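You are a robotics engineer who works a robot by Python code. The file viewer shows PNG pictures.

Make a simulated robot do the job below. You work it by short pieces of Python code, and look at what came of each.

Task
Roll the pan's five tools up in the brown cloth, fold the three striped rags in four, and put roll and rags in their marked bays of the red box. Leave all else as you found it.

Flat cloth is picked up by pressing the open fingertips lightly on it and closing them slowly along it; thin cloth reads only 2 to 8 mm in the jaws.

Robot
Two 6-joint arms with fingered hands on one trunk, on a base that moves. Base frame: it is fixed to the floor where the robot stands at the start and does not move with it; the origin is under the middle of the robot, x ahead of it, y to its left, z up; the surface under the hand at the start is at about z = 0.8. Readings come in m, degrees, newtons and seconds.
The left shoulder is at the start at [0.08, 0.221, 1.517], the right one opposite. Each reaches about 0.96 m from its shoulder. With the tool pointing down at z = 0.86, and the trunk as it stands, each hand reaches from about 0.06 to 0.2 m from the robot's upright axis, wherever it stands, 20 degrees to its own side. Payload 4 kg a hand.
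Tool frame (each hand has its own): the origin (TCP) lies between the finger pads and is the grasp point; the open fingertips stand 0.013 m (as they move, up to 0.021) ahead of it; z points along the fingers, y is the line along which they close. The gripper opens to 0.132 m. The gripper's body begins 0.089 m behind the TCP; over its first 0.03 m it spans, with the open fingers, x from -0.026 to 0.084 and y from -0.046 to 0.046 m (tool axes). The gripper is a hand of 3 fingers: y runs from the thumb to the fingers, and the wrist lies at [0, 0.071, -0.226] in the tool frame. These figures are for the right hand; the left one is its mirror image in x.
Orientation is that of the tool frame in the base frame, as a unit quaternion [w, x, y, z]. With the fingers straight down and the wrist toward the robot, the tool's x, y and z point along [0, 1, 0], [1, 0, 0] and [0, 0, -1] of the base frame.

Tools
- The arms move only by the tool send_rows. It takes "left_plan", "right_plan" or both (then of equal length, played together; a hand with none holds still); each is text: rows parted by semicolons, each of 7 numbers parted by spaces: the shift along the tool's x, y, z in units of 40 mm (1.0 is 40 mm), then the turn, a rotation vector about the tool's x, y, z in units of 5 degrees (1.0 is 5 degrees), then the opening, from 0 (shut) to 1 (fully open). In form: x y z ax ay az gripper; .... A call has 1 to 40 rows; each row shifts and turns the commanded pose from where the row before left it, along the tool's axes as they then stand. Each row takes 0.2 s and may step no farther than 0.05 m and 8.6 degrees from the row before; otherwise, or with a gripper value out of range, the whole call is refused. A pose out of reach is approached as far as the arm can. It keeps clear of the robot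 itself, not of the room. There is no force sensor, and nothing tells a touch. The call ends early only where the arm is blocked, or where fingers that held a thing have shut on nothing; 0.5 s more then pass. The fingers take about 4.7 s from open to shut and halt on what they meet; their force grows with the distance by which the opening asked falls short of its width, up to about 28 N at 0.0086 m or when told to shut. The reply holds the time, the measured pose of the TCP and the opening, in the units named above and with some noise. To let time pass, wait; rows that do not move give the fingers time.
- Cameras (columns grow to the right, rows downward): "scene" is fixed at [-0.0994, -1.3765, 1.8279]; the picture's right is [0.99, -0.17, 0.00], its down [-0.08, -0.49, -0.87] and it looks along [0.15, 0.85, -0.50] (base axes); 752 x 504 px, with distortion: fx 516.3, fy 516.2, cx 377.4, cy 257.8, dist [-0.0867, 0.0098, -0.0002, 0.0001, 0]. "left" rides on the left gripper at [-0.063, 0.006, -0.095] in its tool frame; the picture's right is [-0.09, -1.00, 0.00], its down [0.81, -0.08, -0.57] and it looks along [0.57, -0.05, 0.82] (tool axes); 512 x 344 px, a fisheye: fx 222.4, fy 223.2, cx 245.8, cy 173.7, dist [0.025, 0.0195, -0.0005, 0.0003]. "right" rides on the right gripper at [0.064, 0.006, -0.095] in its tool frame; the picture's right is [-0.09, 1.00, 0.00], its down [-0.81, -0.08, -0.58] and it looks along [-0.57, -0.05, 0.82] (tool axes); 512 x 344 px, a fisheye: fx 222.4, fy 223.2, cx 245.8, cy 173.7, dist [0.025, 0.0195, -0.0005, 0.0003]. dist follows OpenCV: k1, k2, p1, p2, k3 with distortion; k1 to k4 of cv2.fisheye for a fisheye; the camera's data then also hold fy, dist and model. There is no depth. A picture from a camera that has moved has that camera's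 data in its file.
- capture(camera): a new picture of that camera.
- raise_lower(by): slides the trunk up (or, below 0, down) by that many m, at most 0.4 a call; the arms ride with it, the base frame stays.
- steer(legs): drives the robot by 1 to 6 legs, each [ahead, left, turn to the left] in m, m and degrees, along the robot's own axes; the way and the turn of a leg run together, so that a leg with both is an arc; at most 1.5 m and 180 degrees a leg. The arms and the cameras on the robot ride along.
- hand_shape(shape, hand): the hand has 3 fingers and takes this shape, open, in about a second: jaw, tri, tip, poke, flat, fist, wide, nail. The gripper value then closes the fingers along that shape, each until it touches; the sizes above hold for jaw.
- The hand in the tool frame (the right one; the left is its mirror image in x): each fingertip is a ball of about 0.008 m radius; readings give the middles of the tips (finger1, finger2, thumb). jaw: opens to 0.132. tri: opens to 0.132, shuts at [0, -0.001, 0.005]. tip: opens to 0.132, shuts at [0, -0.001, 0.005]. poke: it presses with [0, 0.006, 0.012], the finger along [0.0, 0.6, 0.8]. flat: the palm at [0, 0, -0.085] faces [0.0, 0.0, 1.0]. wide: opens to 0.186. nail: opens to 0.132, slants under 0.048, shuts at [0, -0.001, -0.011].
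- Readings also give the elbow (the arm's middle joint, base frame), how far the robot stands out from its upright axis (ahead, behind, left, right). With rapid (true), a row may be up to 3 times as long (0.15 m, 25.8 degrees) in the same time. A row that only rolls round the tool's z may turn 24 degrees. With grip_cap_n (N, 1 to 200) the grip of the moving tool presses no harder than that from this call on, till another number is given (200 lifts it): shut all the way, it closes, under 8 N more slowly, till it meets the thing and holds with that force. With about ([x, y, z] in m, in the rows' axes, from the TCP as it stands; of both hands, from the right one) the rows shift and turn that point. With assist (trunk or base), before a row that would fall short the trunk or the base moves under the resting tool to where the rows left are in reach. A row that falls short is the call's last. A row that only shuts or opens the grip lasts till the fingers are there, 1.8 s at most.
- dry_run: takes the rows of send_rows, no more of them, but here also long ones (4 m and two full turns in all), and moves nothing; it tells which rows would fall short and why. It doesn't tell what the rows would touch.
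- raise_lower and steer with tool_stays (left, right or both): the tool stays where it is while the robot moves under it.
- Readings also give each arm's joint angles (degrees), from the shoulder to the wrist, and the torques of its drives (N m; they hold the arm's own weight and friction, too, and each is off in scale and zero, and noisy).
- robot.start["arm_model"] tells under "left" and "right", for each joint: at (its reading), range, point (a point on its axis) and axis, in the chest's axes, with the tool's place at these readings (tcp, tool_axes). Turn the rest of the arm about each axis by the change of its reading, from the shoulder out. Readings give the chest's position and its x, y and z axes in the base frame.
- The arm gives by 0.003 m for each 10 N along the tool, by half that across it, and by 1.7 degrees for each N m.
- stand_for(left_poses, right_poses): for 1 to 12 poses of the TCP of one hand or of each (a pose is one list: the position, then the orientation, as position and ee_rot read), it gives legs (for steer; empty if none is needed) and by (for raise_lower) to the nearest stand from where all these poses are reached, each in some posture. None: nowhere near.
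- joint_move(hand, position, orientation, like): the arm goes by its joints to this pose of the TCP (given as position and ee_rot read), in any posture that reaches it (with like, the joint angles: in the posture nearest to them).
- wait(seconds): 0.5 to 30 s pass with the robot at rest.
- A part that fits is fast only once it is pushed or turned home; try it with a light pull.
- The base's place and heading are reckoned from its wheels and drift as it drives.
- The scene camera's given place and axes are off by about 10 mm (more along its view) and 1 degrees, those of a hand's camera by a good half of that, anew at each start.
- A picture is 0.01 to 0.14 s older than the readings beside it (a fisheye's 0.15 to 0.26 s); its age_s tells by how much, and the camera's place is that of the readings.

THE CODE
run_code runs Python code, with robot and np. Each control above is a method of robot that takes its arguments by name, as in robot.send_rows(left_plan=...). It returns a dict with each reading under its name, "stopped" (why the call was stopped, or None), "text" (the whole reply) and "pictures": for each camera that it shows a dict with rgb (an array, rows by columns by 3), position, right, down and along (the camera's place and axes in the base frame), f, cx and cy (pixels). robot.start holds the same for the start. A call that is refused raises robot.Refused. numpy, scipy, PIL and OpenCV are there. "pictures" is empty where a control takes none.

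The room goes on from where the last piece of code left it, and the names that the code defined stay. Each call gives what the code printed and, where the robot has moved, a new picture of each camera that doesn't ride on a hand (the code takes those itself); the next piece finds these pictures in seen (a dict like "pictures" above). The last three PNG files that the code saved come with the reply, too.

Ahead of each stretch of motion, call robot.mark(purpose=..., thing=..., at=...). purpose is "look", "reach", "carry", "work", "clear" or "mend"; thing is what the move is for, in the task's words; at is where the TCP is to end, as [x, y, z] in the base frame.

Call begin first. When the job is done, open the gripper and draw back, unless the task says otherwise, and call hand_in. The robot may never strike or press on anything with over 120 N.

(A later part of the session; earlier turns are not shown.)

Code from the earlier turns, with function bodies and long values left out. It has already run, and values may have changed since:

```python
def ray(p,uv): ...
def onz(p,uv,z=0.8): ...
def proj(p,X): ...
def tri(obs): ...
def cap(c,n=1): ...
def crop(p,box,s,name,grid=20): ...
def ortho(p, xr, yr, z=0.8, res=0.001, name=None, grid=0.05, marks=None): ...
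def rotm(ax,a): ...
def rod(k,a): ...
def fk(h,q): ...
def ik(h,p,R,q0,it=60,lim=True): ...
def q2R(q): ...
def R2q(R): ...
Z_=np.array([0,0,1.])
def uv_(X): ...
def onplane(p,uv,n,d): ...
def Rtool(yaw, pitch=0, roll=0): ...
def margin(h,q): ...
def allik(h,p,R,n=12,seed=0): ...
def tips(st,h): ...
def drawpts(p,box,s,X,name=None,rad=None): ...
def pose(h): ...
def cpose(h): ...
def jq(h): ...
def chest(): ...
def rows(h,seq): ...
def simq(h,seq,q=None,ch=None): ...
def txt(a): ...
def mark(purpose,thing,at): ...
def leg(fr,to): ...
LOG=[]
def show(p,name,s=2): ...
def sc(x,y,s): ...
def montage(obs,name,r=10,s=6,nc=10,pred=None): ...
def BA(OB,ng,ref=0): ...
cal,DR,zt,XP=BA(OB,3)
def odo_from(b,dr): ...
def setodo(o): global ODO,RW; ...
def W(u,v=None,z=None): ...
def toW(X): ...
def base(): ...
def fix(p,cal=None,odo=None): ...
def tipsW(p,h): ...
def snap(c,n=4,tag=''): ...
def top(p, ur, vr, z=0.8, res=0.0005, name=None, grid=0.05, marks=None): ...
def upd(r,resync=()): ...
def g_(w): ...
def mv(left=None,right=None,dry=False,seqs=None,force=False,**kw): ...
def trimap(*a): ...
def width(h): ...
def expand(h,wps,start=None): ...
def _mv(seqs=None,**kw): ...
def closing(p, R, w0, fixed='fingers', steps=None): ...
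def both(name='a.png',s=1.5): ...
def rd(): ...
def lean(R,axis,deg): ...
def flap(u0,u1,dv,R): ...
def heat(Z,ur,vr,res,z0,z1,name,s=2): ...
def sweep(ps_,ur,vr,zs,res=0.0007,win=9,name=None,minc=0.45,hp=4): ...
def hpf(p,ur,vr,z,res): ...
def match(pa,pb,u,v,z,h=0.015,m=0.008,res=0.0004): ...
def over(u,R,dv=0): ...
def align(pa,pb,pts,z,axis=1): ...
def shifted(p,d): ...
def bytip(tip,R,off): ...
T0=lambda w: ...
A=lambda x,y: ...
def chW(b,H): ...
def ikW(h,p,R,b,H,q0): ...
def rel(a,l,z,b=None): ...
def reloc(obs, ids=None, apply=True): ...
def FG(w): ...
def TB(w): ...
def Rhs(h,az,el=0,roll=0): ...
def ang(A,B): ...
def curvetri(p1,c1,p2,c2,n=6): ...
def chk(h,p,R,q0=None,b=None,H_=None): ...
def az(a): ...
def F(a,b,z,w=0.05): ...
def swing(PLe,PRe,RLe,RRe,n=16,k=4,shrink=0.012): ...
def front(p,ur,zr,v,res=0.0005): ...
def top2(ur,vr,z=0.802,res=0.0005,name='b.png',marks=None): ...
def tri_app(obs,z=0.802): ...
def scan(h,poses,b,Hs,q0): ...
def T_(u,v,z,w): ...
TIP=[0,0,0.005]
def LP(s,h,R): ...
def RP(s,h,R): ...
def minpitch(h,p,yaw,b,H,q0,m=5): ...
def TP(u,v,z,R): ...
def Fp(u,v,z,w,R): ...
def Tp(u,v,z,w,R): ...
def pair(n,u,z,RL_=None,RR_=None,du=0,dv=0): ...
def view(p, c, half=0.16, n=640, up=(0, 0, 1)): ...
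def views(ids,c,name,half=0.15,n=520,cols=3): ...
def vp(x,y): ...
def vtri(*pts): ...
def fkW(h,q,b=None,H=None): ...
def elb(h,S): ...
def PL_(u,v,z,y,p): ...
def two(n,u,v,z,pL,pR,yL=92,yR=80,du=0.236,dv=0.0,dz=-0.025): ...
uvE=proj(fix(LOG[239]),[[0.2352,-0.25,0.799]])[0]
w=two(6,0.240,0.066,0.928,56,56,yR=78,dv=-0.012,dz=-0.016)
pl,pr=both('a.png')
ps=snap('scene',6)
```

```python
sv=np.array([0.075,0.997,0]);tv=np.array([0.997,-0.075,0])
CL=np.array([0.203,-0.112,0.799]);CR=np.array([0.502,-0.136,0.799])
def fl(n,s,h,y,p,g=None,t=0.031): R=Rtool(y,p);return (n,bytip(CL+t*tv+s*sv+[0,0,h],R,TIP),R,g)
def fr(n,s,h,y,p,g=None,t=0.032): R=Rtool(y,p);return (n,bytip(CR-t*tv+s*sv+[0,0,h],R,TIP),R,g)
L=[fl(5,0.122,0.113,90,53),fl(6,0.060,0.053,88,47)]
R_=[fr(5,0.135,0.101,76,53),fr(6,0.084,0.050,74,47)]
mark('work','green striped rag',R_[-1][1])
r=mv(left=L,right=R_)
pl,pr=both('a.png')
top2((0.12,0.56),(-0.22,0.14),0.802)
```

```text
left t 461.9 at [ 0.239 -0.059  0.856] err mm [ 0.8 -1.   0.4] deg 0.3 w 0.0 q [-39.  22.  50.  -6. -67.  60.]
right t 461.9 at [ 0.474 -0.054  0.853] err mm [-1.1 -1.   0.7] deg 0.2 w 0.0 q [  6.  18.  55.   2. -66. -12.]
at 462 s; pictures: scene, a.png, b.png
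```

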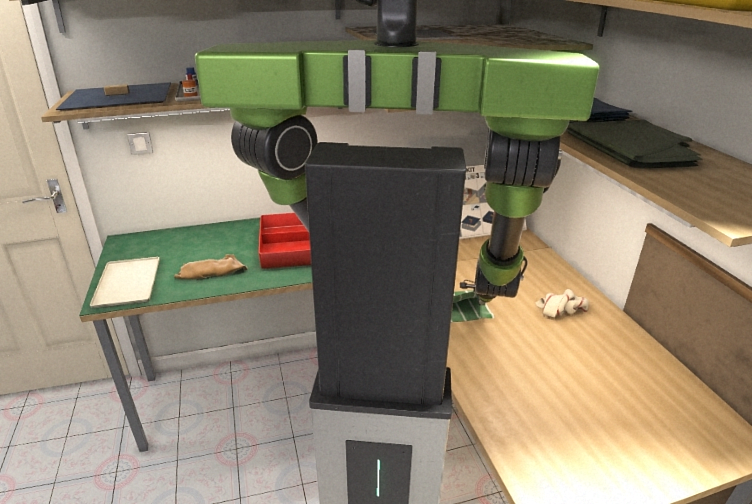

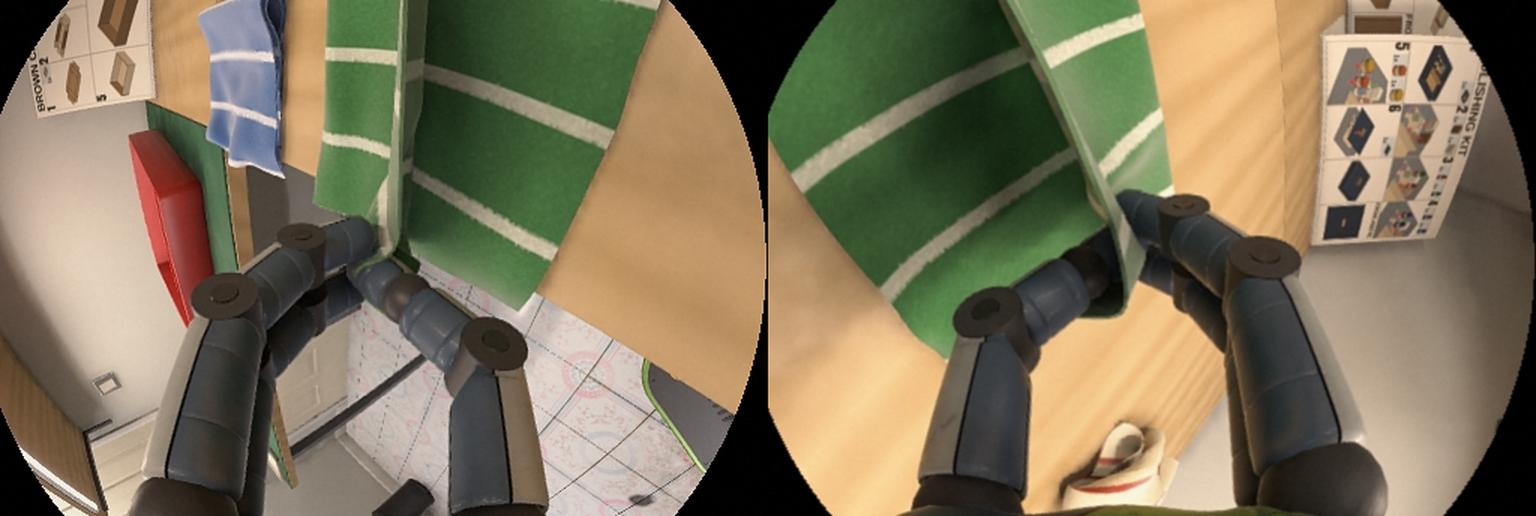

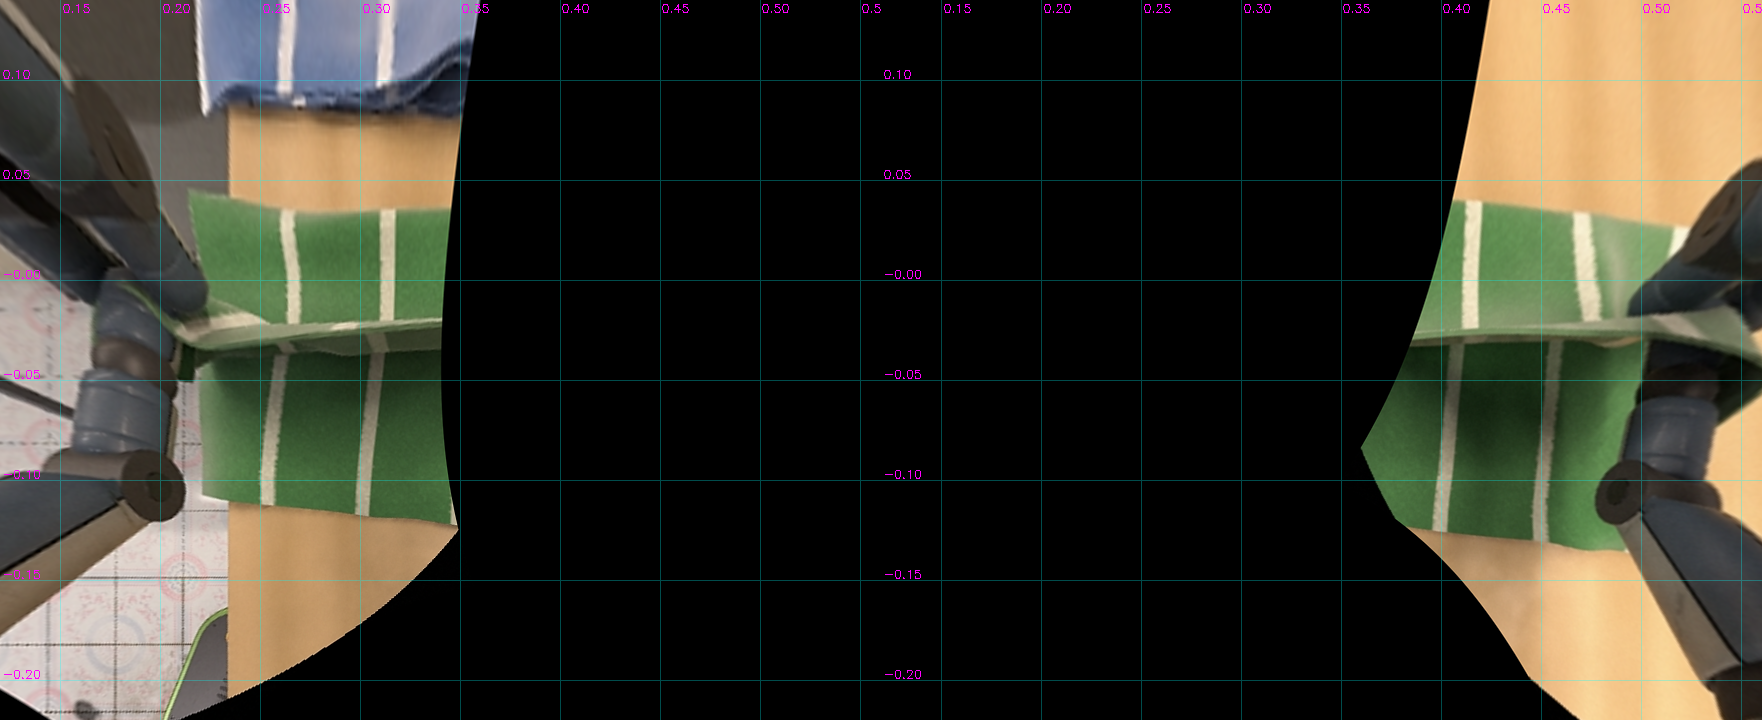

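```python
CL=np.array([0.206,-0.1075,0.799]);CR=np.array([0.502,-0.136,0.799])
sv=np.array([0.085,0.996,0]);tv=np.array([0.996,-0.085,0])
L=[fl(4,0.028,0.029,87,45,t=0.028),fl(4,0.007,0.0185,87,44,t=0.028)]
R_=[fr(4,0.055,0.028,73,45,t=0.031),fr(4,0.034,0.0185,72,44,t=0.031)]
mark('work','green striped rag',R_[-1][1])
r=mv(left=L,right=R_)
pl,pr=both('a.png')
top2((0.12,0.56),(-0.22,0.14),0.806)
```

```text
left t 464.1 at [ 0.235 -0.107  0.822] err mm [ 0.9 -0.6  1. ] deg 0.2 w 0.0 q [-42.  20.  47.  -4. -65.  62.]
right t 464.1 at [ 0.472 -0.104  0.822] err mm [-1.  -1.   0.4] deg 0.2 w 0.0 q [  8.  13.  57.   1. -66. -12.]
at 464 s; pictures: scene, a.png, b.png
```

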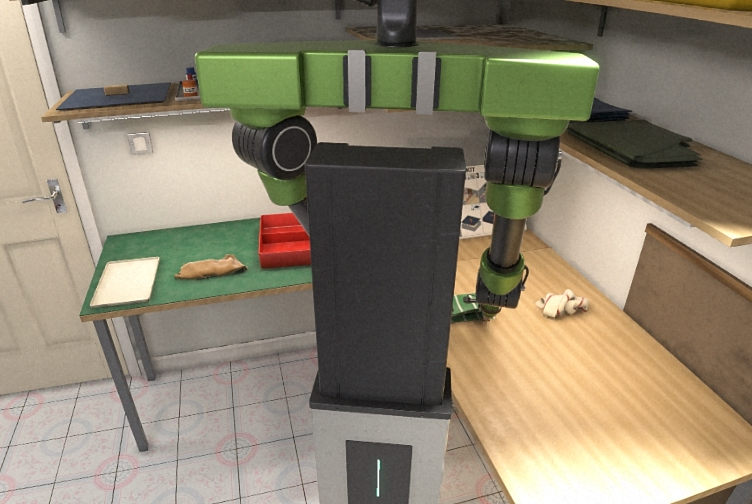

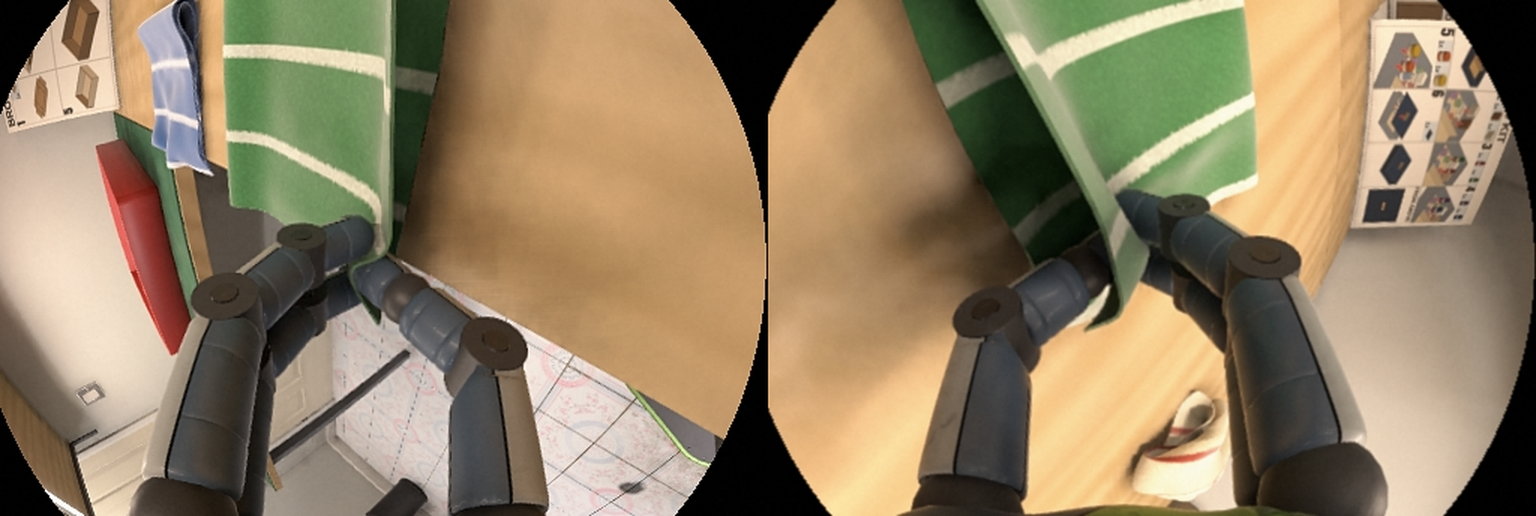

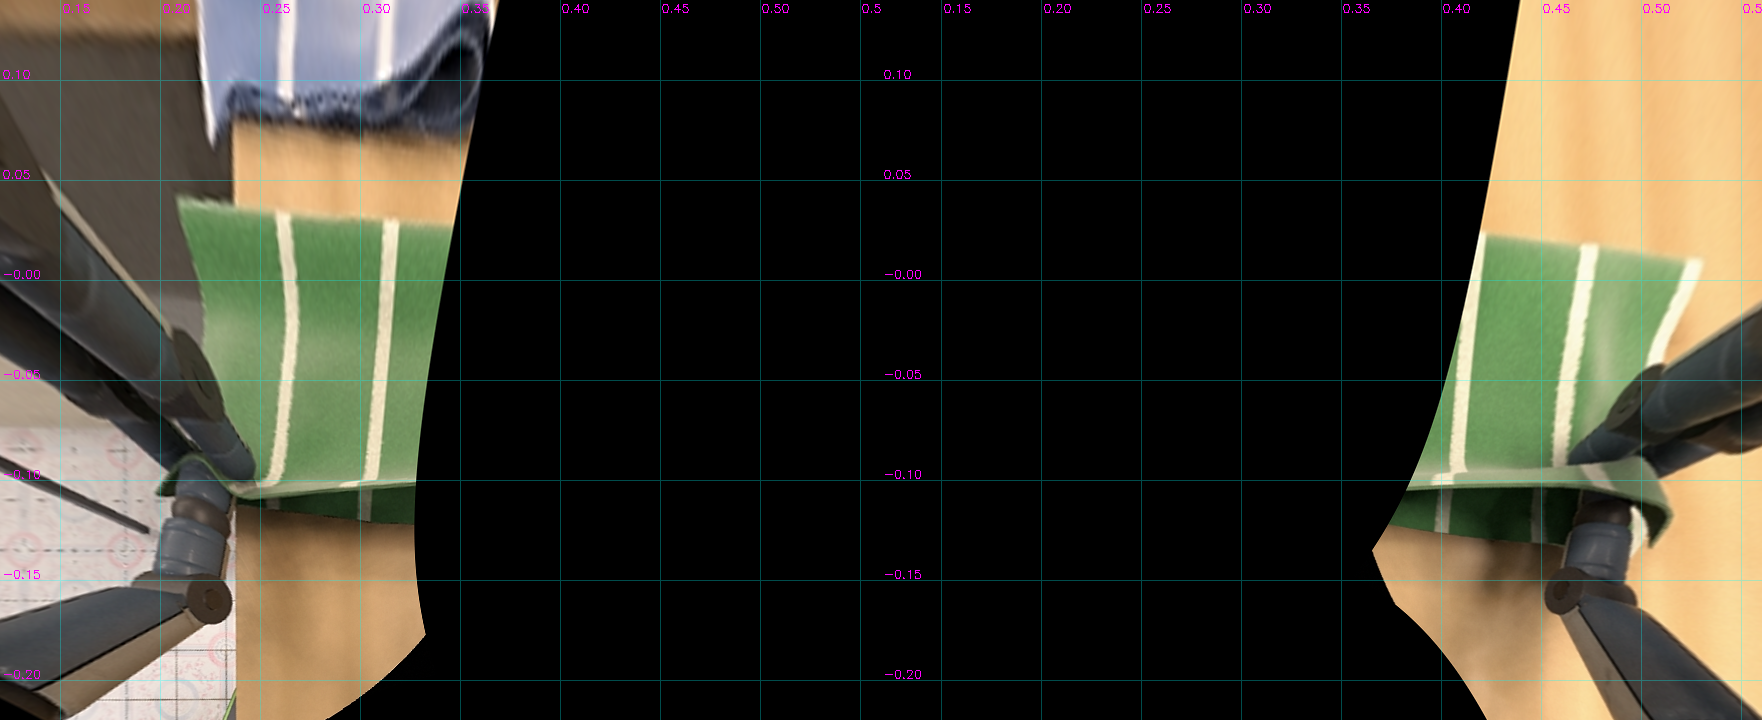

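```python
P,R=cpose('right');th=P+R@TB(0.0)
d=az(-50)
def tp(x,w,R): return bytip(x,R,TB(w))
R2=Rtool(74,42)
wps=[(4,tp(th+[0,0,-0.002],0.018,R),R,g_(0.018)),(7,tp(th+0.055*d+[0,0,-0.001],0.018,R2),R2,None),(4,tp(th+0.075*d+[0,0,0.03],0.018,R2),R2,None)]
print(th)
mark('clear','green striped rag',wps[-1][1])
r=mv(right=wps)
pl,pr=both('a.png')
top2((0.12,0.56),(-0.22,0.14),0.804)
```

```text
[ 0.472 -0.106  0.812]
right t 467.7 at [ 0.523 -0.154  0.858] err mm [-0.1 -0.5  1.2] deg 0.4 w 0.0199 q [ 18.   9.  69.   1. -76. -23.]
at 468 s; pictures: scene, a.png, b.png
```

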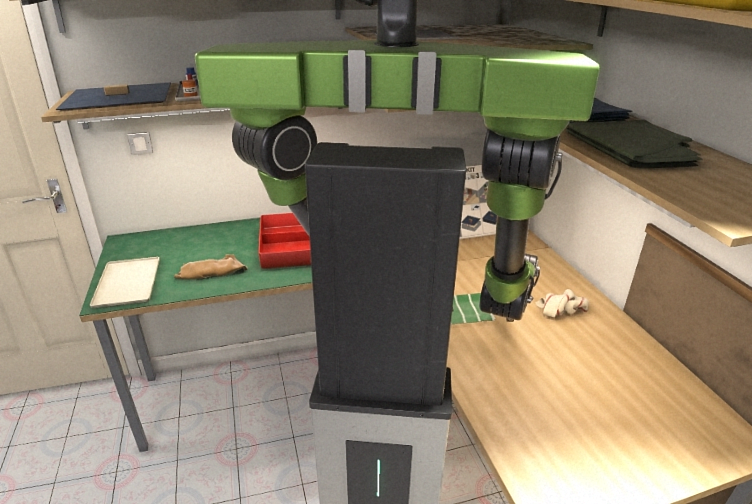

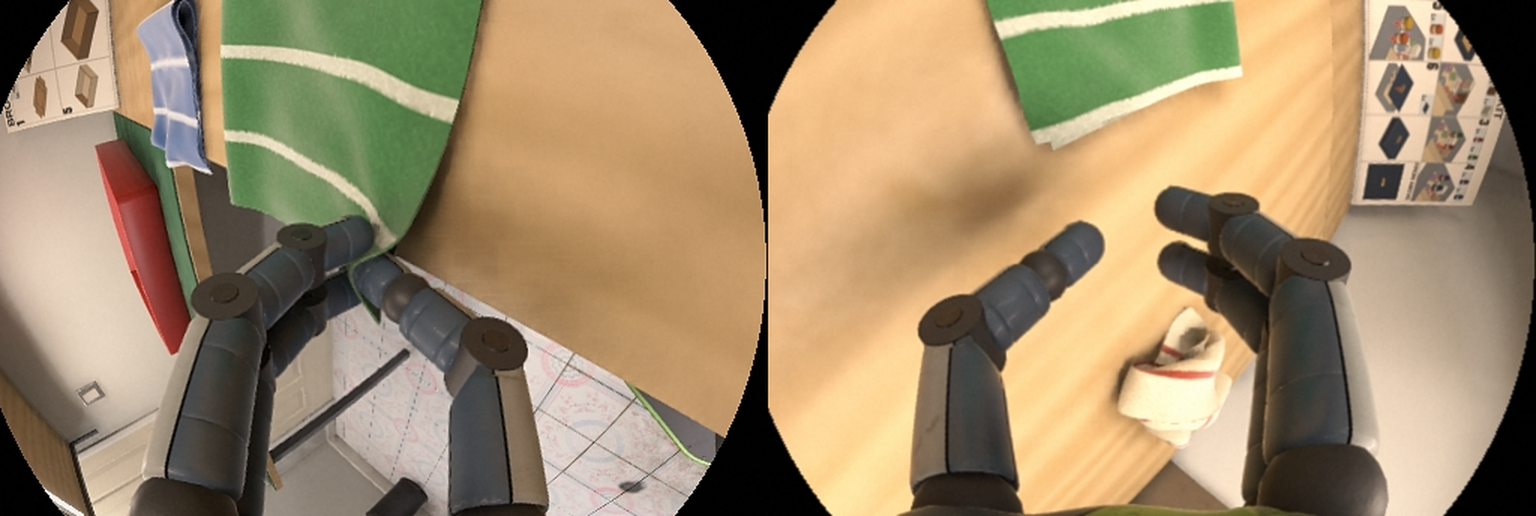

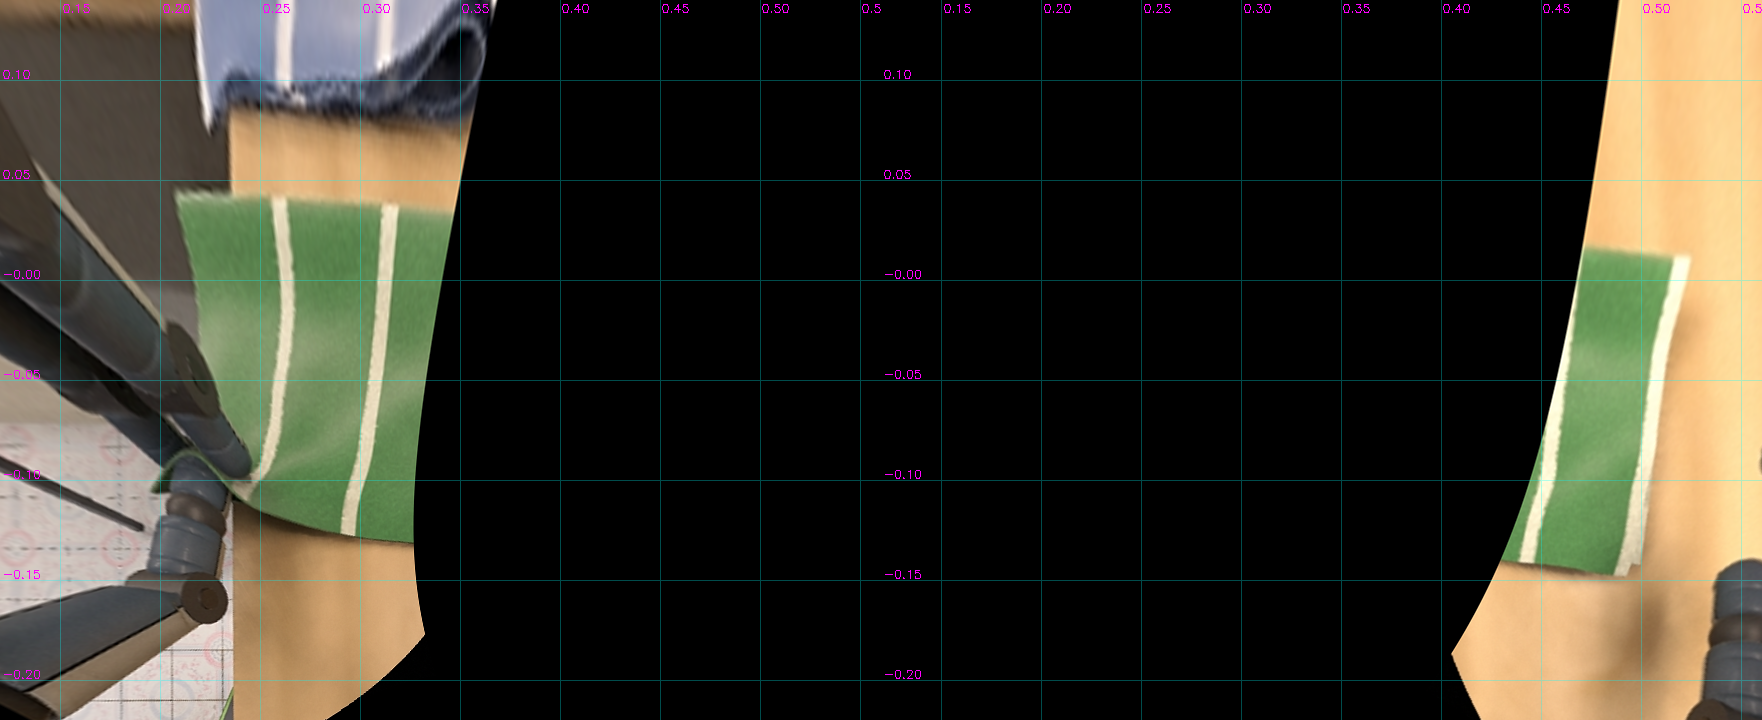

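```python
b3=(0.028,-0.458,70.4)
def eq(p,R,bt):
    # room pose now that becomes (p,R) once the base stands at bt
    b=base();Q=rod(Z_,np.radians(b[2]-bt[2]))
    return Q@(np.array(p)-[bt[0],bt[1],0])+[b[0],b[1],0],Q@R
RL2=Rtool(-4,63);RR2=Rtool(78,52)
pLq,RLq=eq(Tp(0.183,0.005,0.78,0.05,RL2),RL2,b3);pRq,RRq=eq(Tp(0.183,-0.095,0.78,0.05,RR2),RR2,b3)
print(pLq,pRq)
P,R=cpose('left');th=P+R@TB(0.0)
Ra=Rtool(80,45);Rb=Rtool(45,54)
L=[(3,tp(th+[0,0,-0.001],0.016,R),R,g_(0.016)),(5,tp(th+[-0.025,-0.03,-0.002],0.016,Ra),Ra,None),(7,(0.165,-0.13,0.825),Rb,g_(0.05)),(10,pLq,RLq,None),(8,None,None,None)]
R_=[(8,None,None,None),(8,(0.40,-0.19,0.885),Rtool(78,46),g_(0.05)),(9,(0.20,-0.215,0.875),Rtool(80,50),None),(3,(0.165,-0.205,0.86),RRq,None),(5,pRq,RRq,None)]
S=mv(left=L,right=R_,dry=True)
e,Q=elb('right',S['right']);print(e[::3].round(2).tolist())
```

```text
[ 0.17  -0.118  0.812] [ 0.159 -0.2    0.809]
left n 33 step 0.011 rot 5.2 ikerr 0.0001@3 margin [ 64.  61.  44. 138.  47.  92.] dq 9 qend [ -9.   8.  53.  26. -54. -80.]
right n 33 step 0.025 rot 1.4 ikerr 0.0001@0 margin [ 64.  47.  48. 156.  36. 133.] dq 6 qend [-43. -11.  79.  -8. -58.  39.]
[[0.18, -0.25, 1.18], [0.18, -0.25, 1.18], [0.18, -0.25, 1.18], [0.17, -0.25, 1.18], [0.12, -0.23, 1.17], [0.07, -0.22, 1.17], [0.03, -0.23, 1.17], [0.01, -0.25, 1.18], [0.01, -0.27, 1.18], [0.04, -0.26, 1.17], [0.05, -0.25, 1.17]]
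at 468 s; pictures: scene
```

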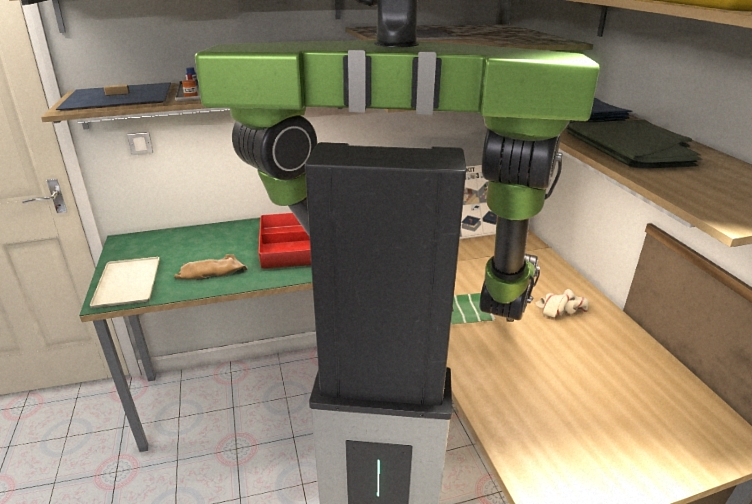

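```python
mark('clear','green striped rag',L[1][1])
r=mv(left=L,right=R_)
pl,pr=both('a.png')
top2((0.12,0.56),(-0.22,0.14),0.804)
```

```text
left t 475.6 at [ 0.169 -0.119  0.813] err mm [-1.1 -1.   0.9] deg 0.2 w 0.0495 q [ -9.   8.  54.  26. -54. -79.]
right t 475.6 at [ 0.159 -0.201  0.81 ] err mm [-0.3 -1.4  0.9] deg 0.2 w 0.0503 q [-43. -12.  80.  -8. -58.  38.]
at 476 s; pictures: scene, a.png, b.png
```

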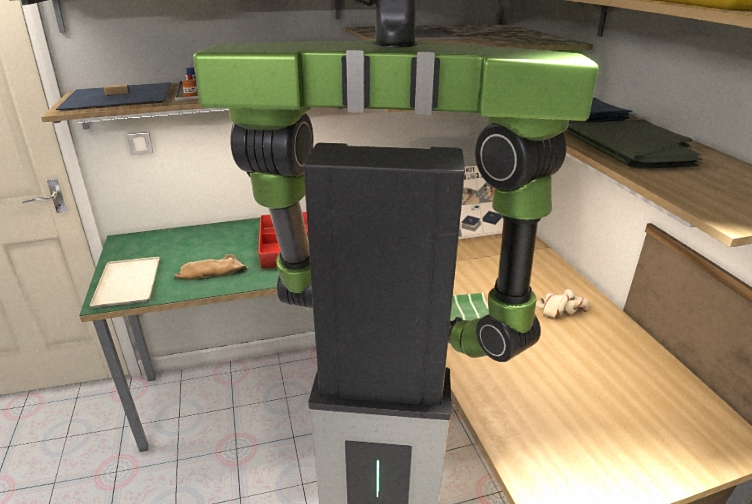

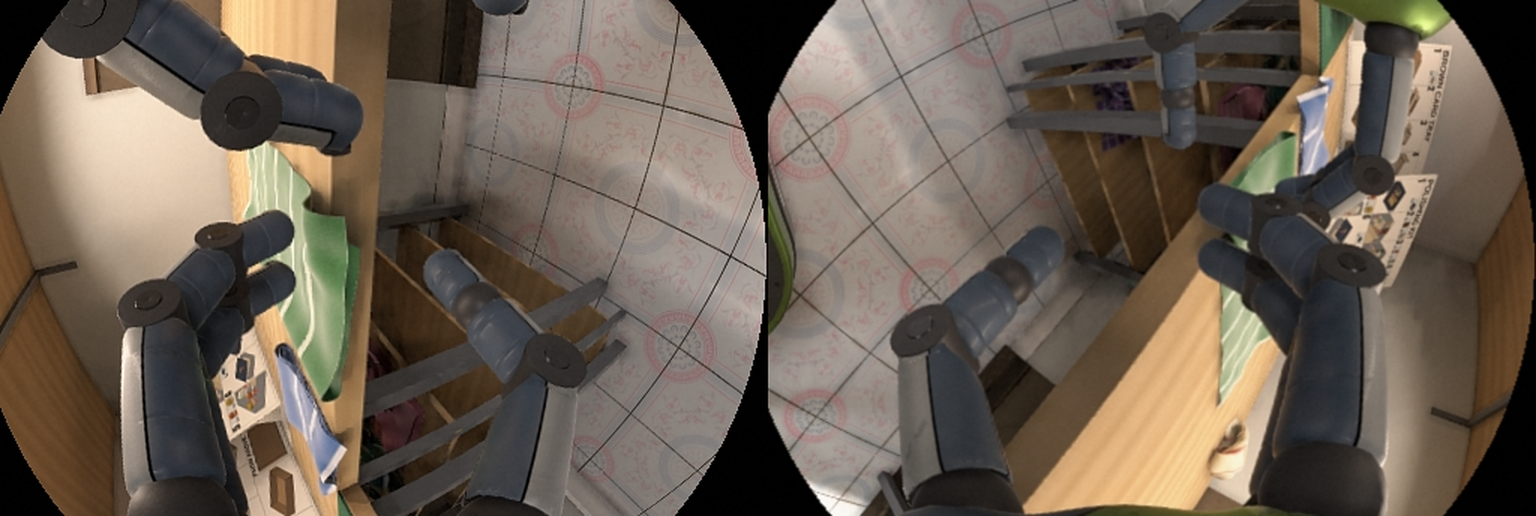

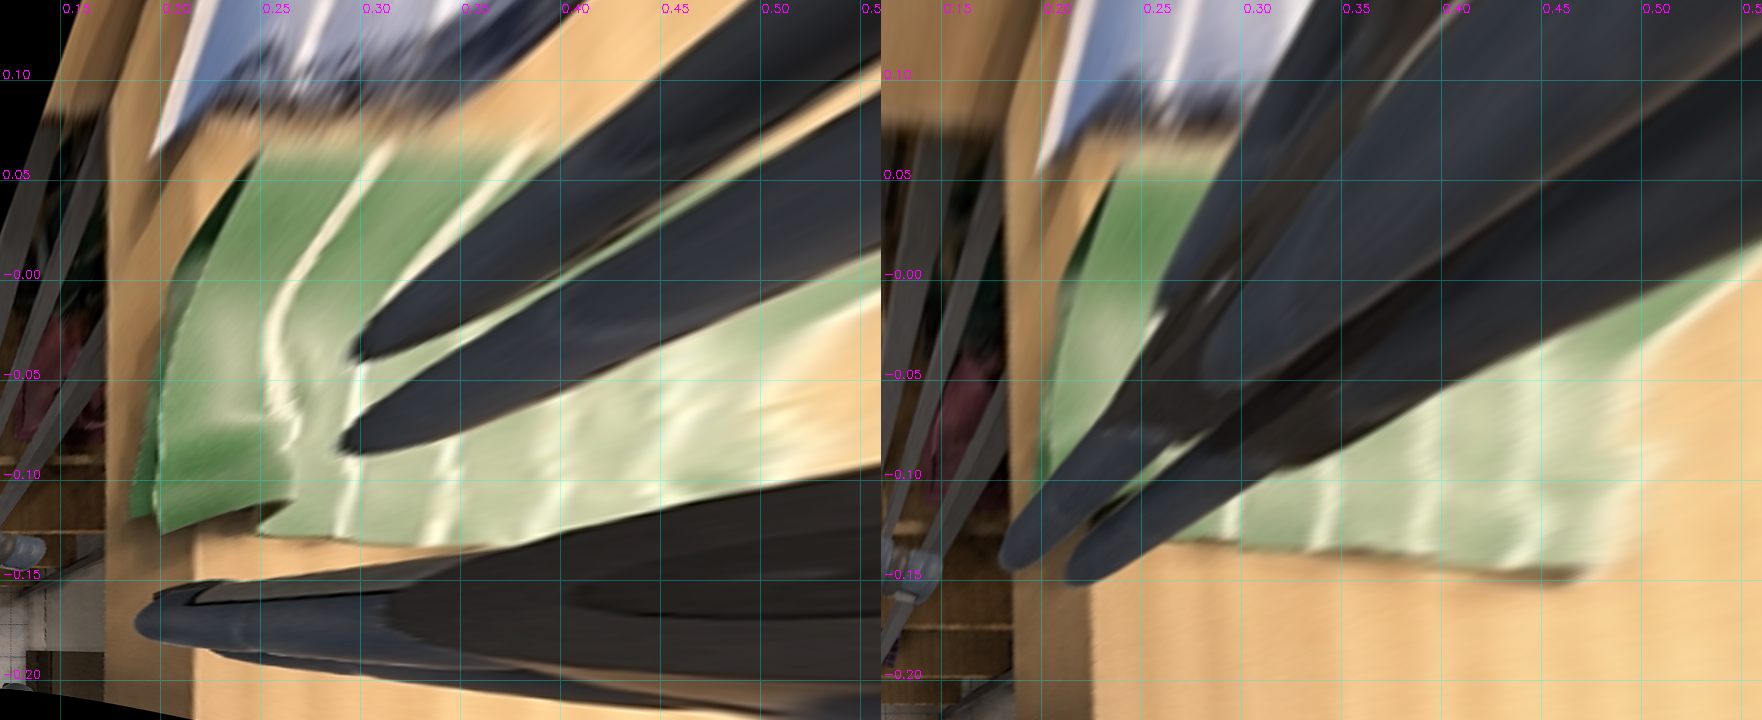

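```python
idl,idr=pl['id'],pr['id']
mark('reach','green striped rag',Tp(0.183,-0.095,0.78,0.05,RR2))
r=robot.steer(legs=[leg(base(),b3)]);upd(r,('left','right'));print(r['stopped'],base(),pose('left')[0],pose('right')[0])
pl,pr=both('a.png')
views([pl,pr,idl,idr],(0.22,-0.04,0.80),'c.png',half=0.11,n=600,cols=2)
```

```text
None (0.029001615404096136, -0.460167750603542, 70.49943753378574) [0.195 0.004 0.813] [ 0.188 -0.079  0.81 ]
at 478 s; pictures: scene, a.png, c.png
```

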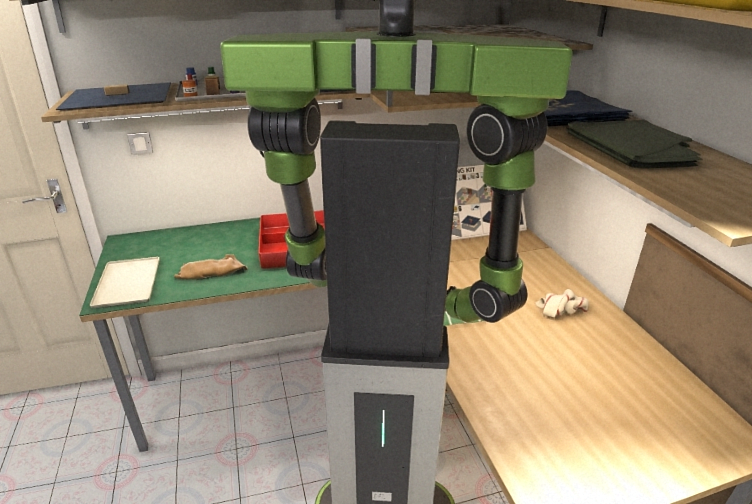

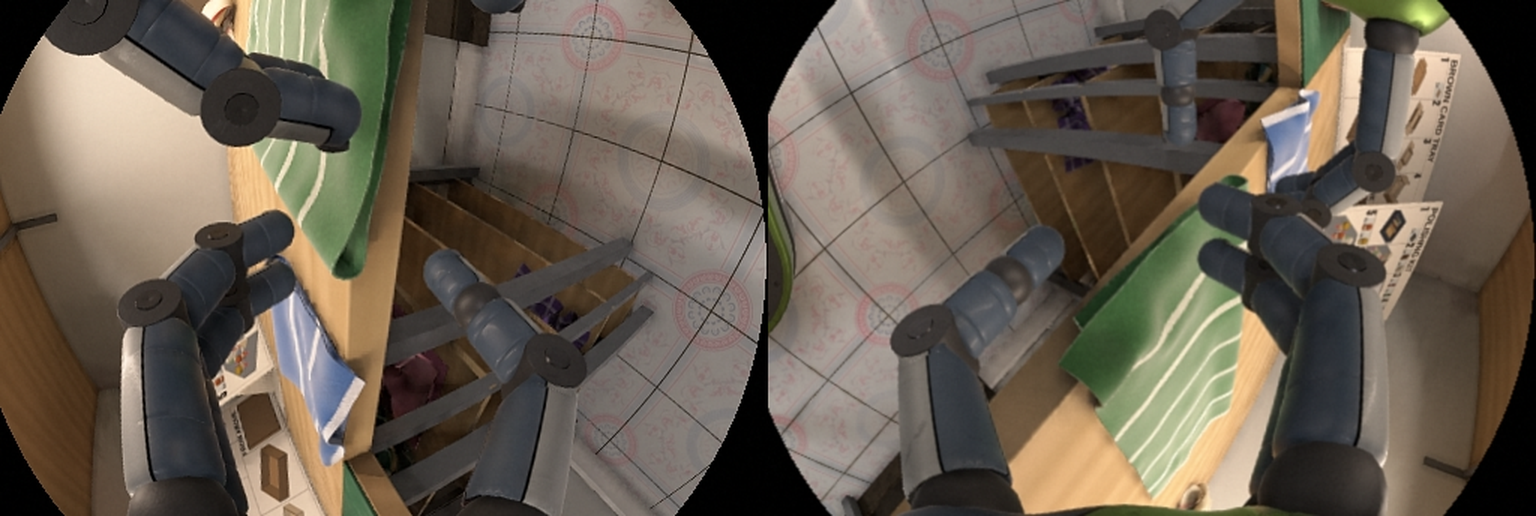

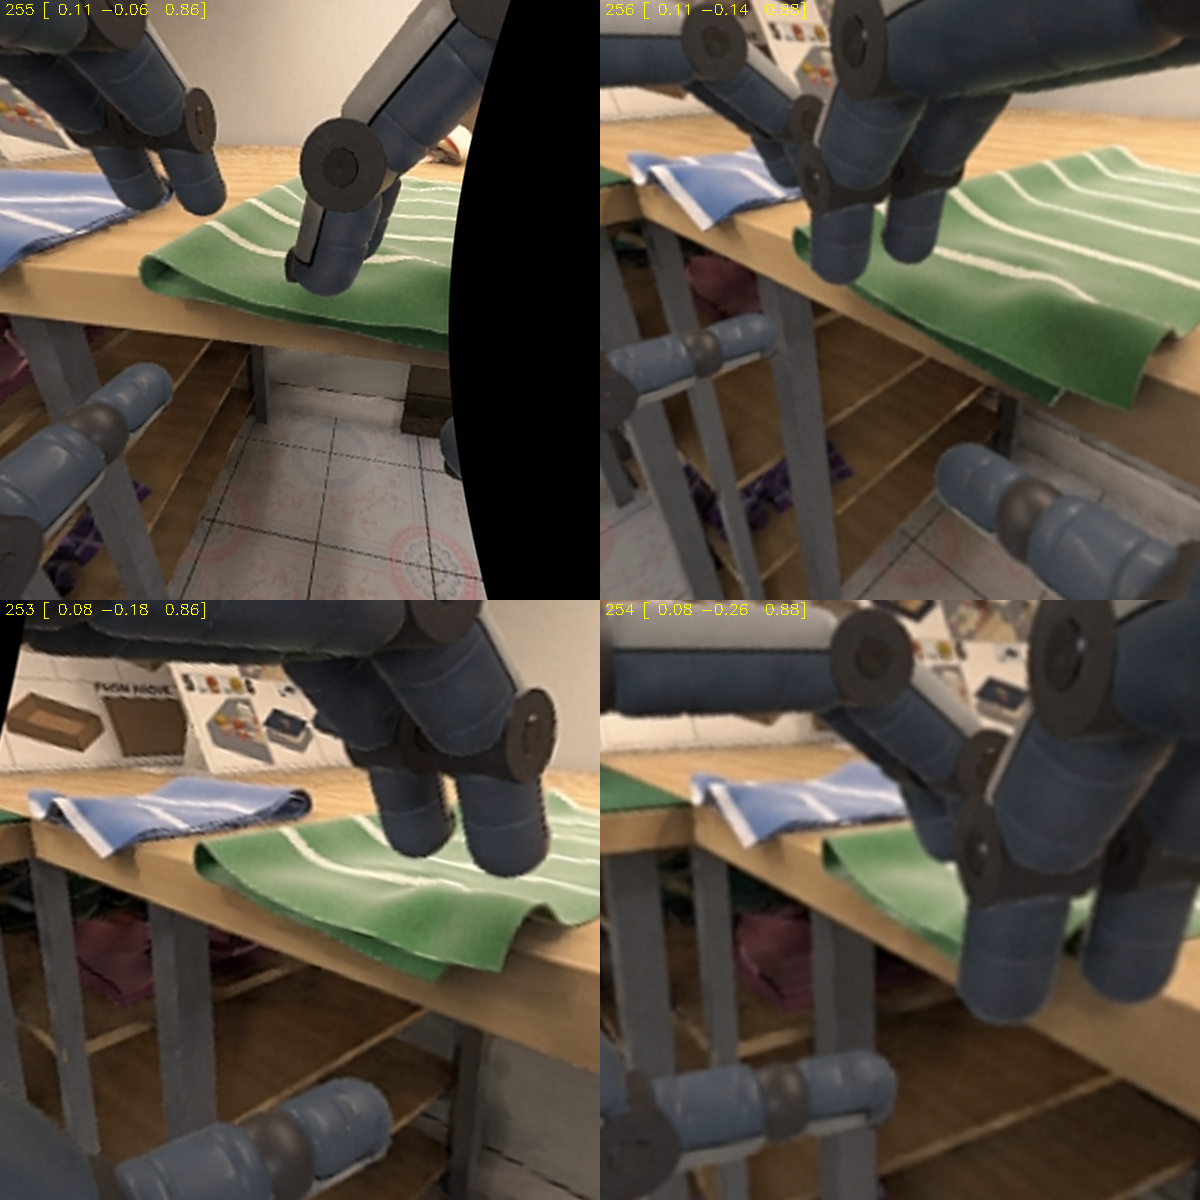

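```python
print('fold',vtri((140,268),(793,237)), vtri((140,268),(793,237),(194,855),(823,848)))
print('bot',vtri((1054,403),(436,979)));print('top',vtri((1128,408),(499,971)))
print('blue',vtri((703,229),(104,857),(744,845)))
for q in [(60,253),(120,265),(1180,393),(760,240),(560,972),(160,869)]:
    p,uv=vp(*q);print(q,onz(p,uv,0.799).round(4))
views([pl,pr],(0.22,-0.005,0.80),'b.png',half=0.05,n=700,cols=2)
```

```text
fold (array([0.22 , 0.024, 0.808]), [[-0.7, 0.2], [-0.6, -0.1]]) (array([0.221, 0.025, 0.807]), [[-0.2, 0.9], [-0.8, -0.3], [-0.5, -1.1], [0.3, -0.5]])
bot (array([ 0.215, -0.103,  0.79 ]), [[-0.3, -1.9], [-1.0, -1.1]])
top (array([ 0.216, -0.121,  0.798]), [[-0.5, -2.2], [-1.3, -1.2]])
blue (array([0.214, 0.1  , 0.795]), [[-0.2, -0.4], [0.3, -0.1], [0.4, 0.3]])
(60, 253) [[0.248 0.089 0.799]]
(120, 265) [[0.24  0.049 0.799]]
(1180, 393) [[ 0.233 -0.13   0.799]]
(760, 240) [[0.221 0.054 0.799]]
(560, 972) [[ 0.223 -0.133  0.799]]
(160, 869) [[0.212 0.042 0.799]]
at 478 s; pictures: b.png
```

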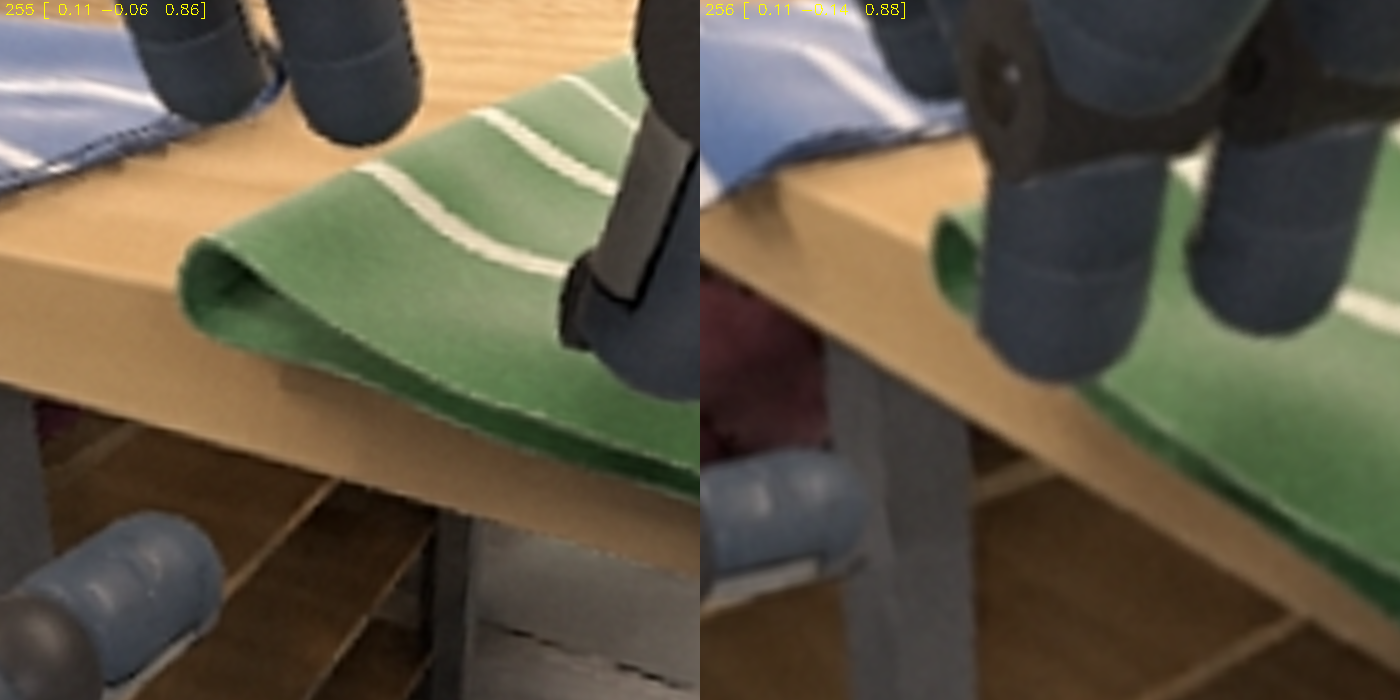

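```python
for q in [(60,262),(150,285),(200,438),(500,515),(850,210),(1000,430),(1200,550)]:
    p,uv=vp(*q);print(q,onz(p,uv,0.799).round(4),onz(p,uv,0.769).round(4))
w0=0.056
L=[(5,Fp(0.245,0.002,0.828,w0,RL2),RL2,g_(w0)),(4,Fp(0.251,0.002,0.8065,w0,RL2),RL2,None),(1,None,None,None),(6,Fp(0.230,0.002,0.8065,w0,RL2),RL2,None)]
S=mv(left=L,dry=True)
print([ (s[0]+s[1]@TB(w0)).round(3).tolist() for s in S['left'][::2]])
```

```text
(60, 262) [[0.232 0.059 0.799]] [[0.294 0.121 0.769]]
(150, 285) [[0.23  0.038 0.799]] [[0.291 0.088 0.769]]
(200, 438) [[0.191 0.001 0.799]] [[0.233 0.032 0.769]]
(500, 515) [[ 0.192 -0.038  0.799]] [[ 0.235 -0.025  0.769]]
(850, 210) [[0.232 0.069 0.799]] [[0.277 0.147 0.769]]
(1000, 430) [[ 0.201 -0.018  0.799]] [[0.234 0.027 0.769]]
(1200, 550) [[ 0.201 -0.054  0.799]] [[ 0.235 -0.023  0.769]]
left n 16 step 0.008 rot 0.1 ikerr 0.0001@7 margin [ 93.  75.  23. 131.  62.  87.] dq 5 qend [-11.  17.  32.  31. -42. -85.]
[[0.187, 0.004, 0.776], [0.201, 0.004, 0.771], [0.211, 0.004, 0.763], [0.215, 0.004, 0.751], [0.217, 0.004, 0.742], [0.216, 0.004, 0.742], [0.208, 0.004, 0.742], [0.199, 0.004, 0.742]]
at 478 s; pictures: scene
```

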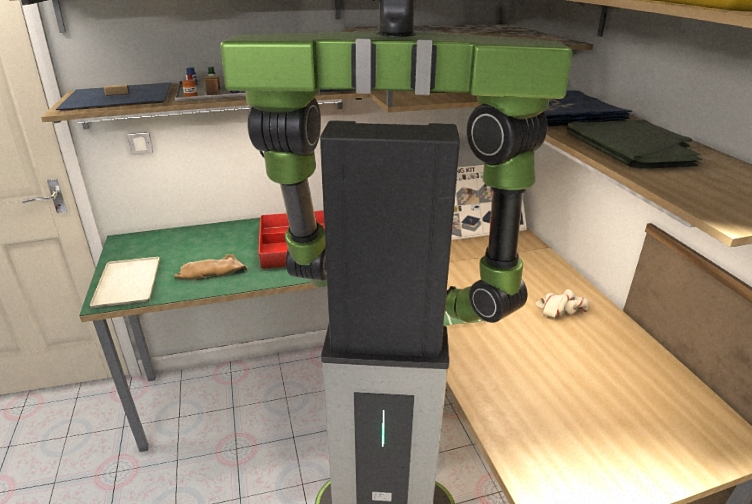

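```python
L=[(5,Fp(0.247,0.002,0.828,w0,RL2),RL2,g_(w0)),(4,Fp(0.254,0.002,0.8065,w0,RL2),RL2,None),(1,None,None,None),(6,Fp(0.233,0.002,0.8065,w0,RL2),RL2,None)]
mark('work','green striped rag',L[-1][1])
r=mv(left=L)
idl,idr=pl['id'],pr['id']
pl,pr=both('a.png')
views([pl,pr,idl,idr],(0.22,-0.04,0.80),'c.png',half=0.11,n=600,cols=2)
```

```text
left t 481.7 at [0.214 0.005 0.778] err mm [1.5 1.6 1.1] deg 0.4 w 0.0562 q [-12.  17.  33.  31. -43. -85.]
at 482 s; pictures: scene, a.png, c.png
```

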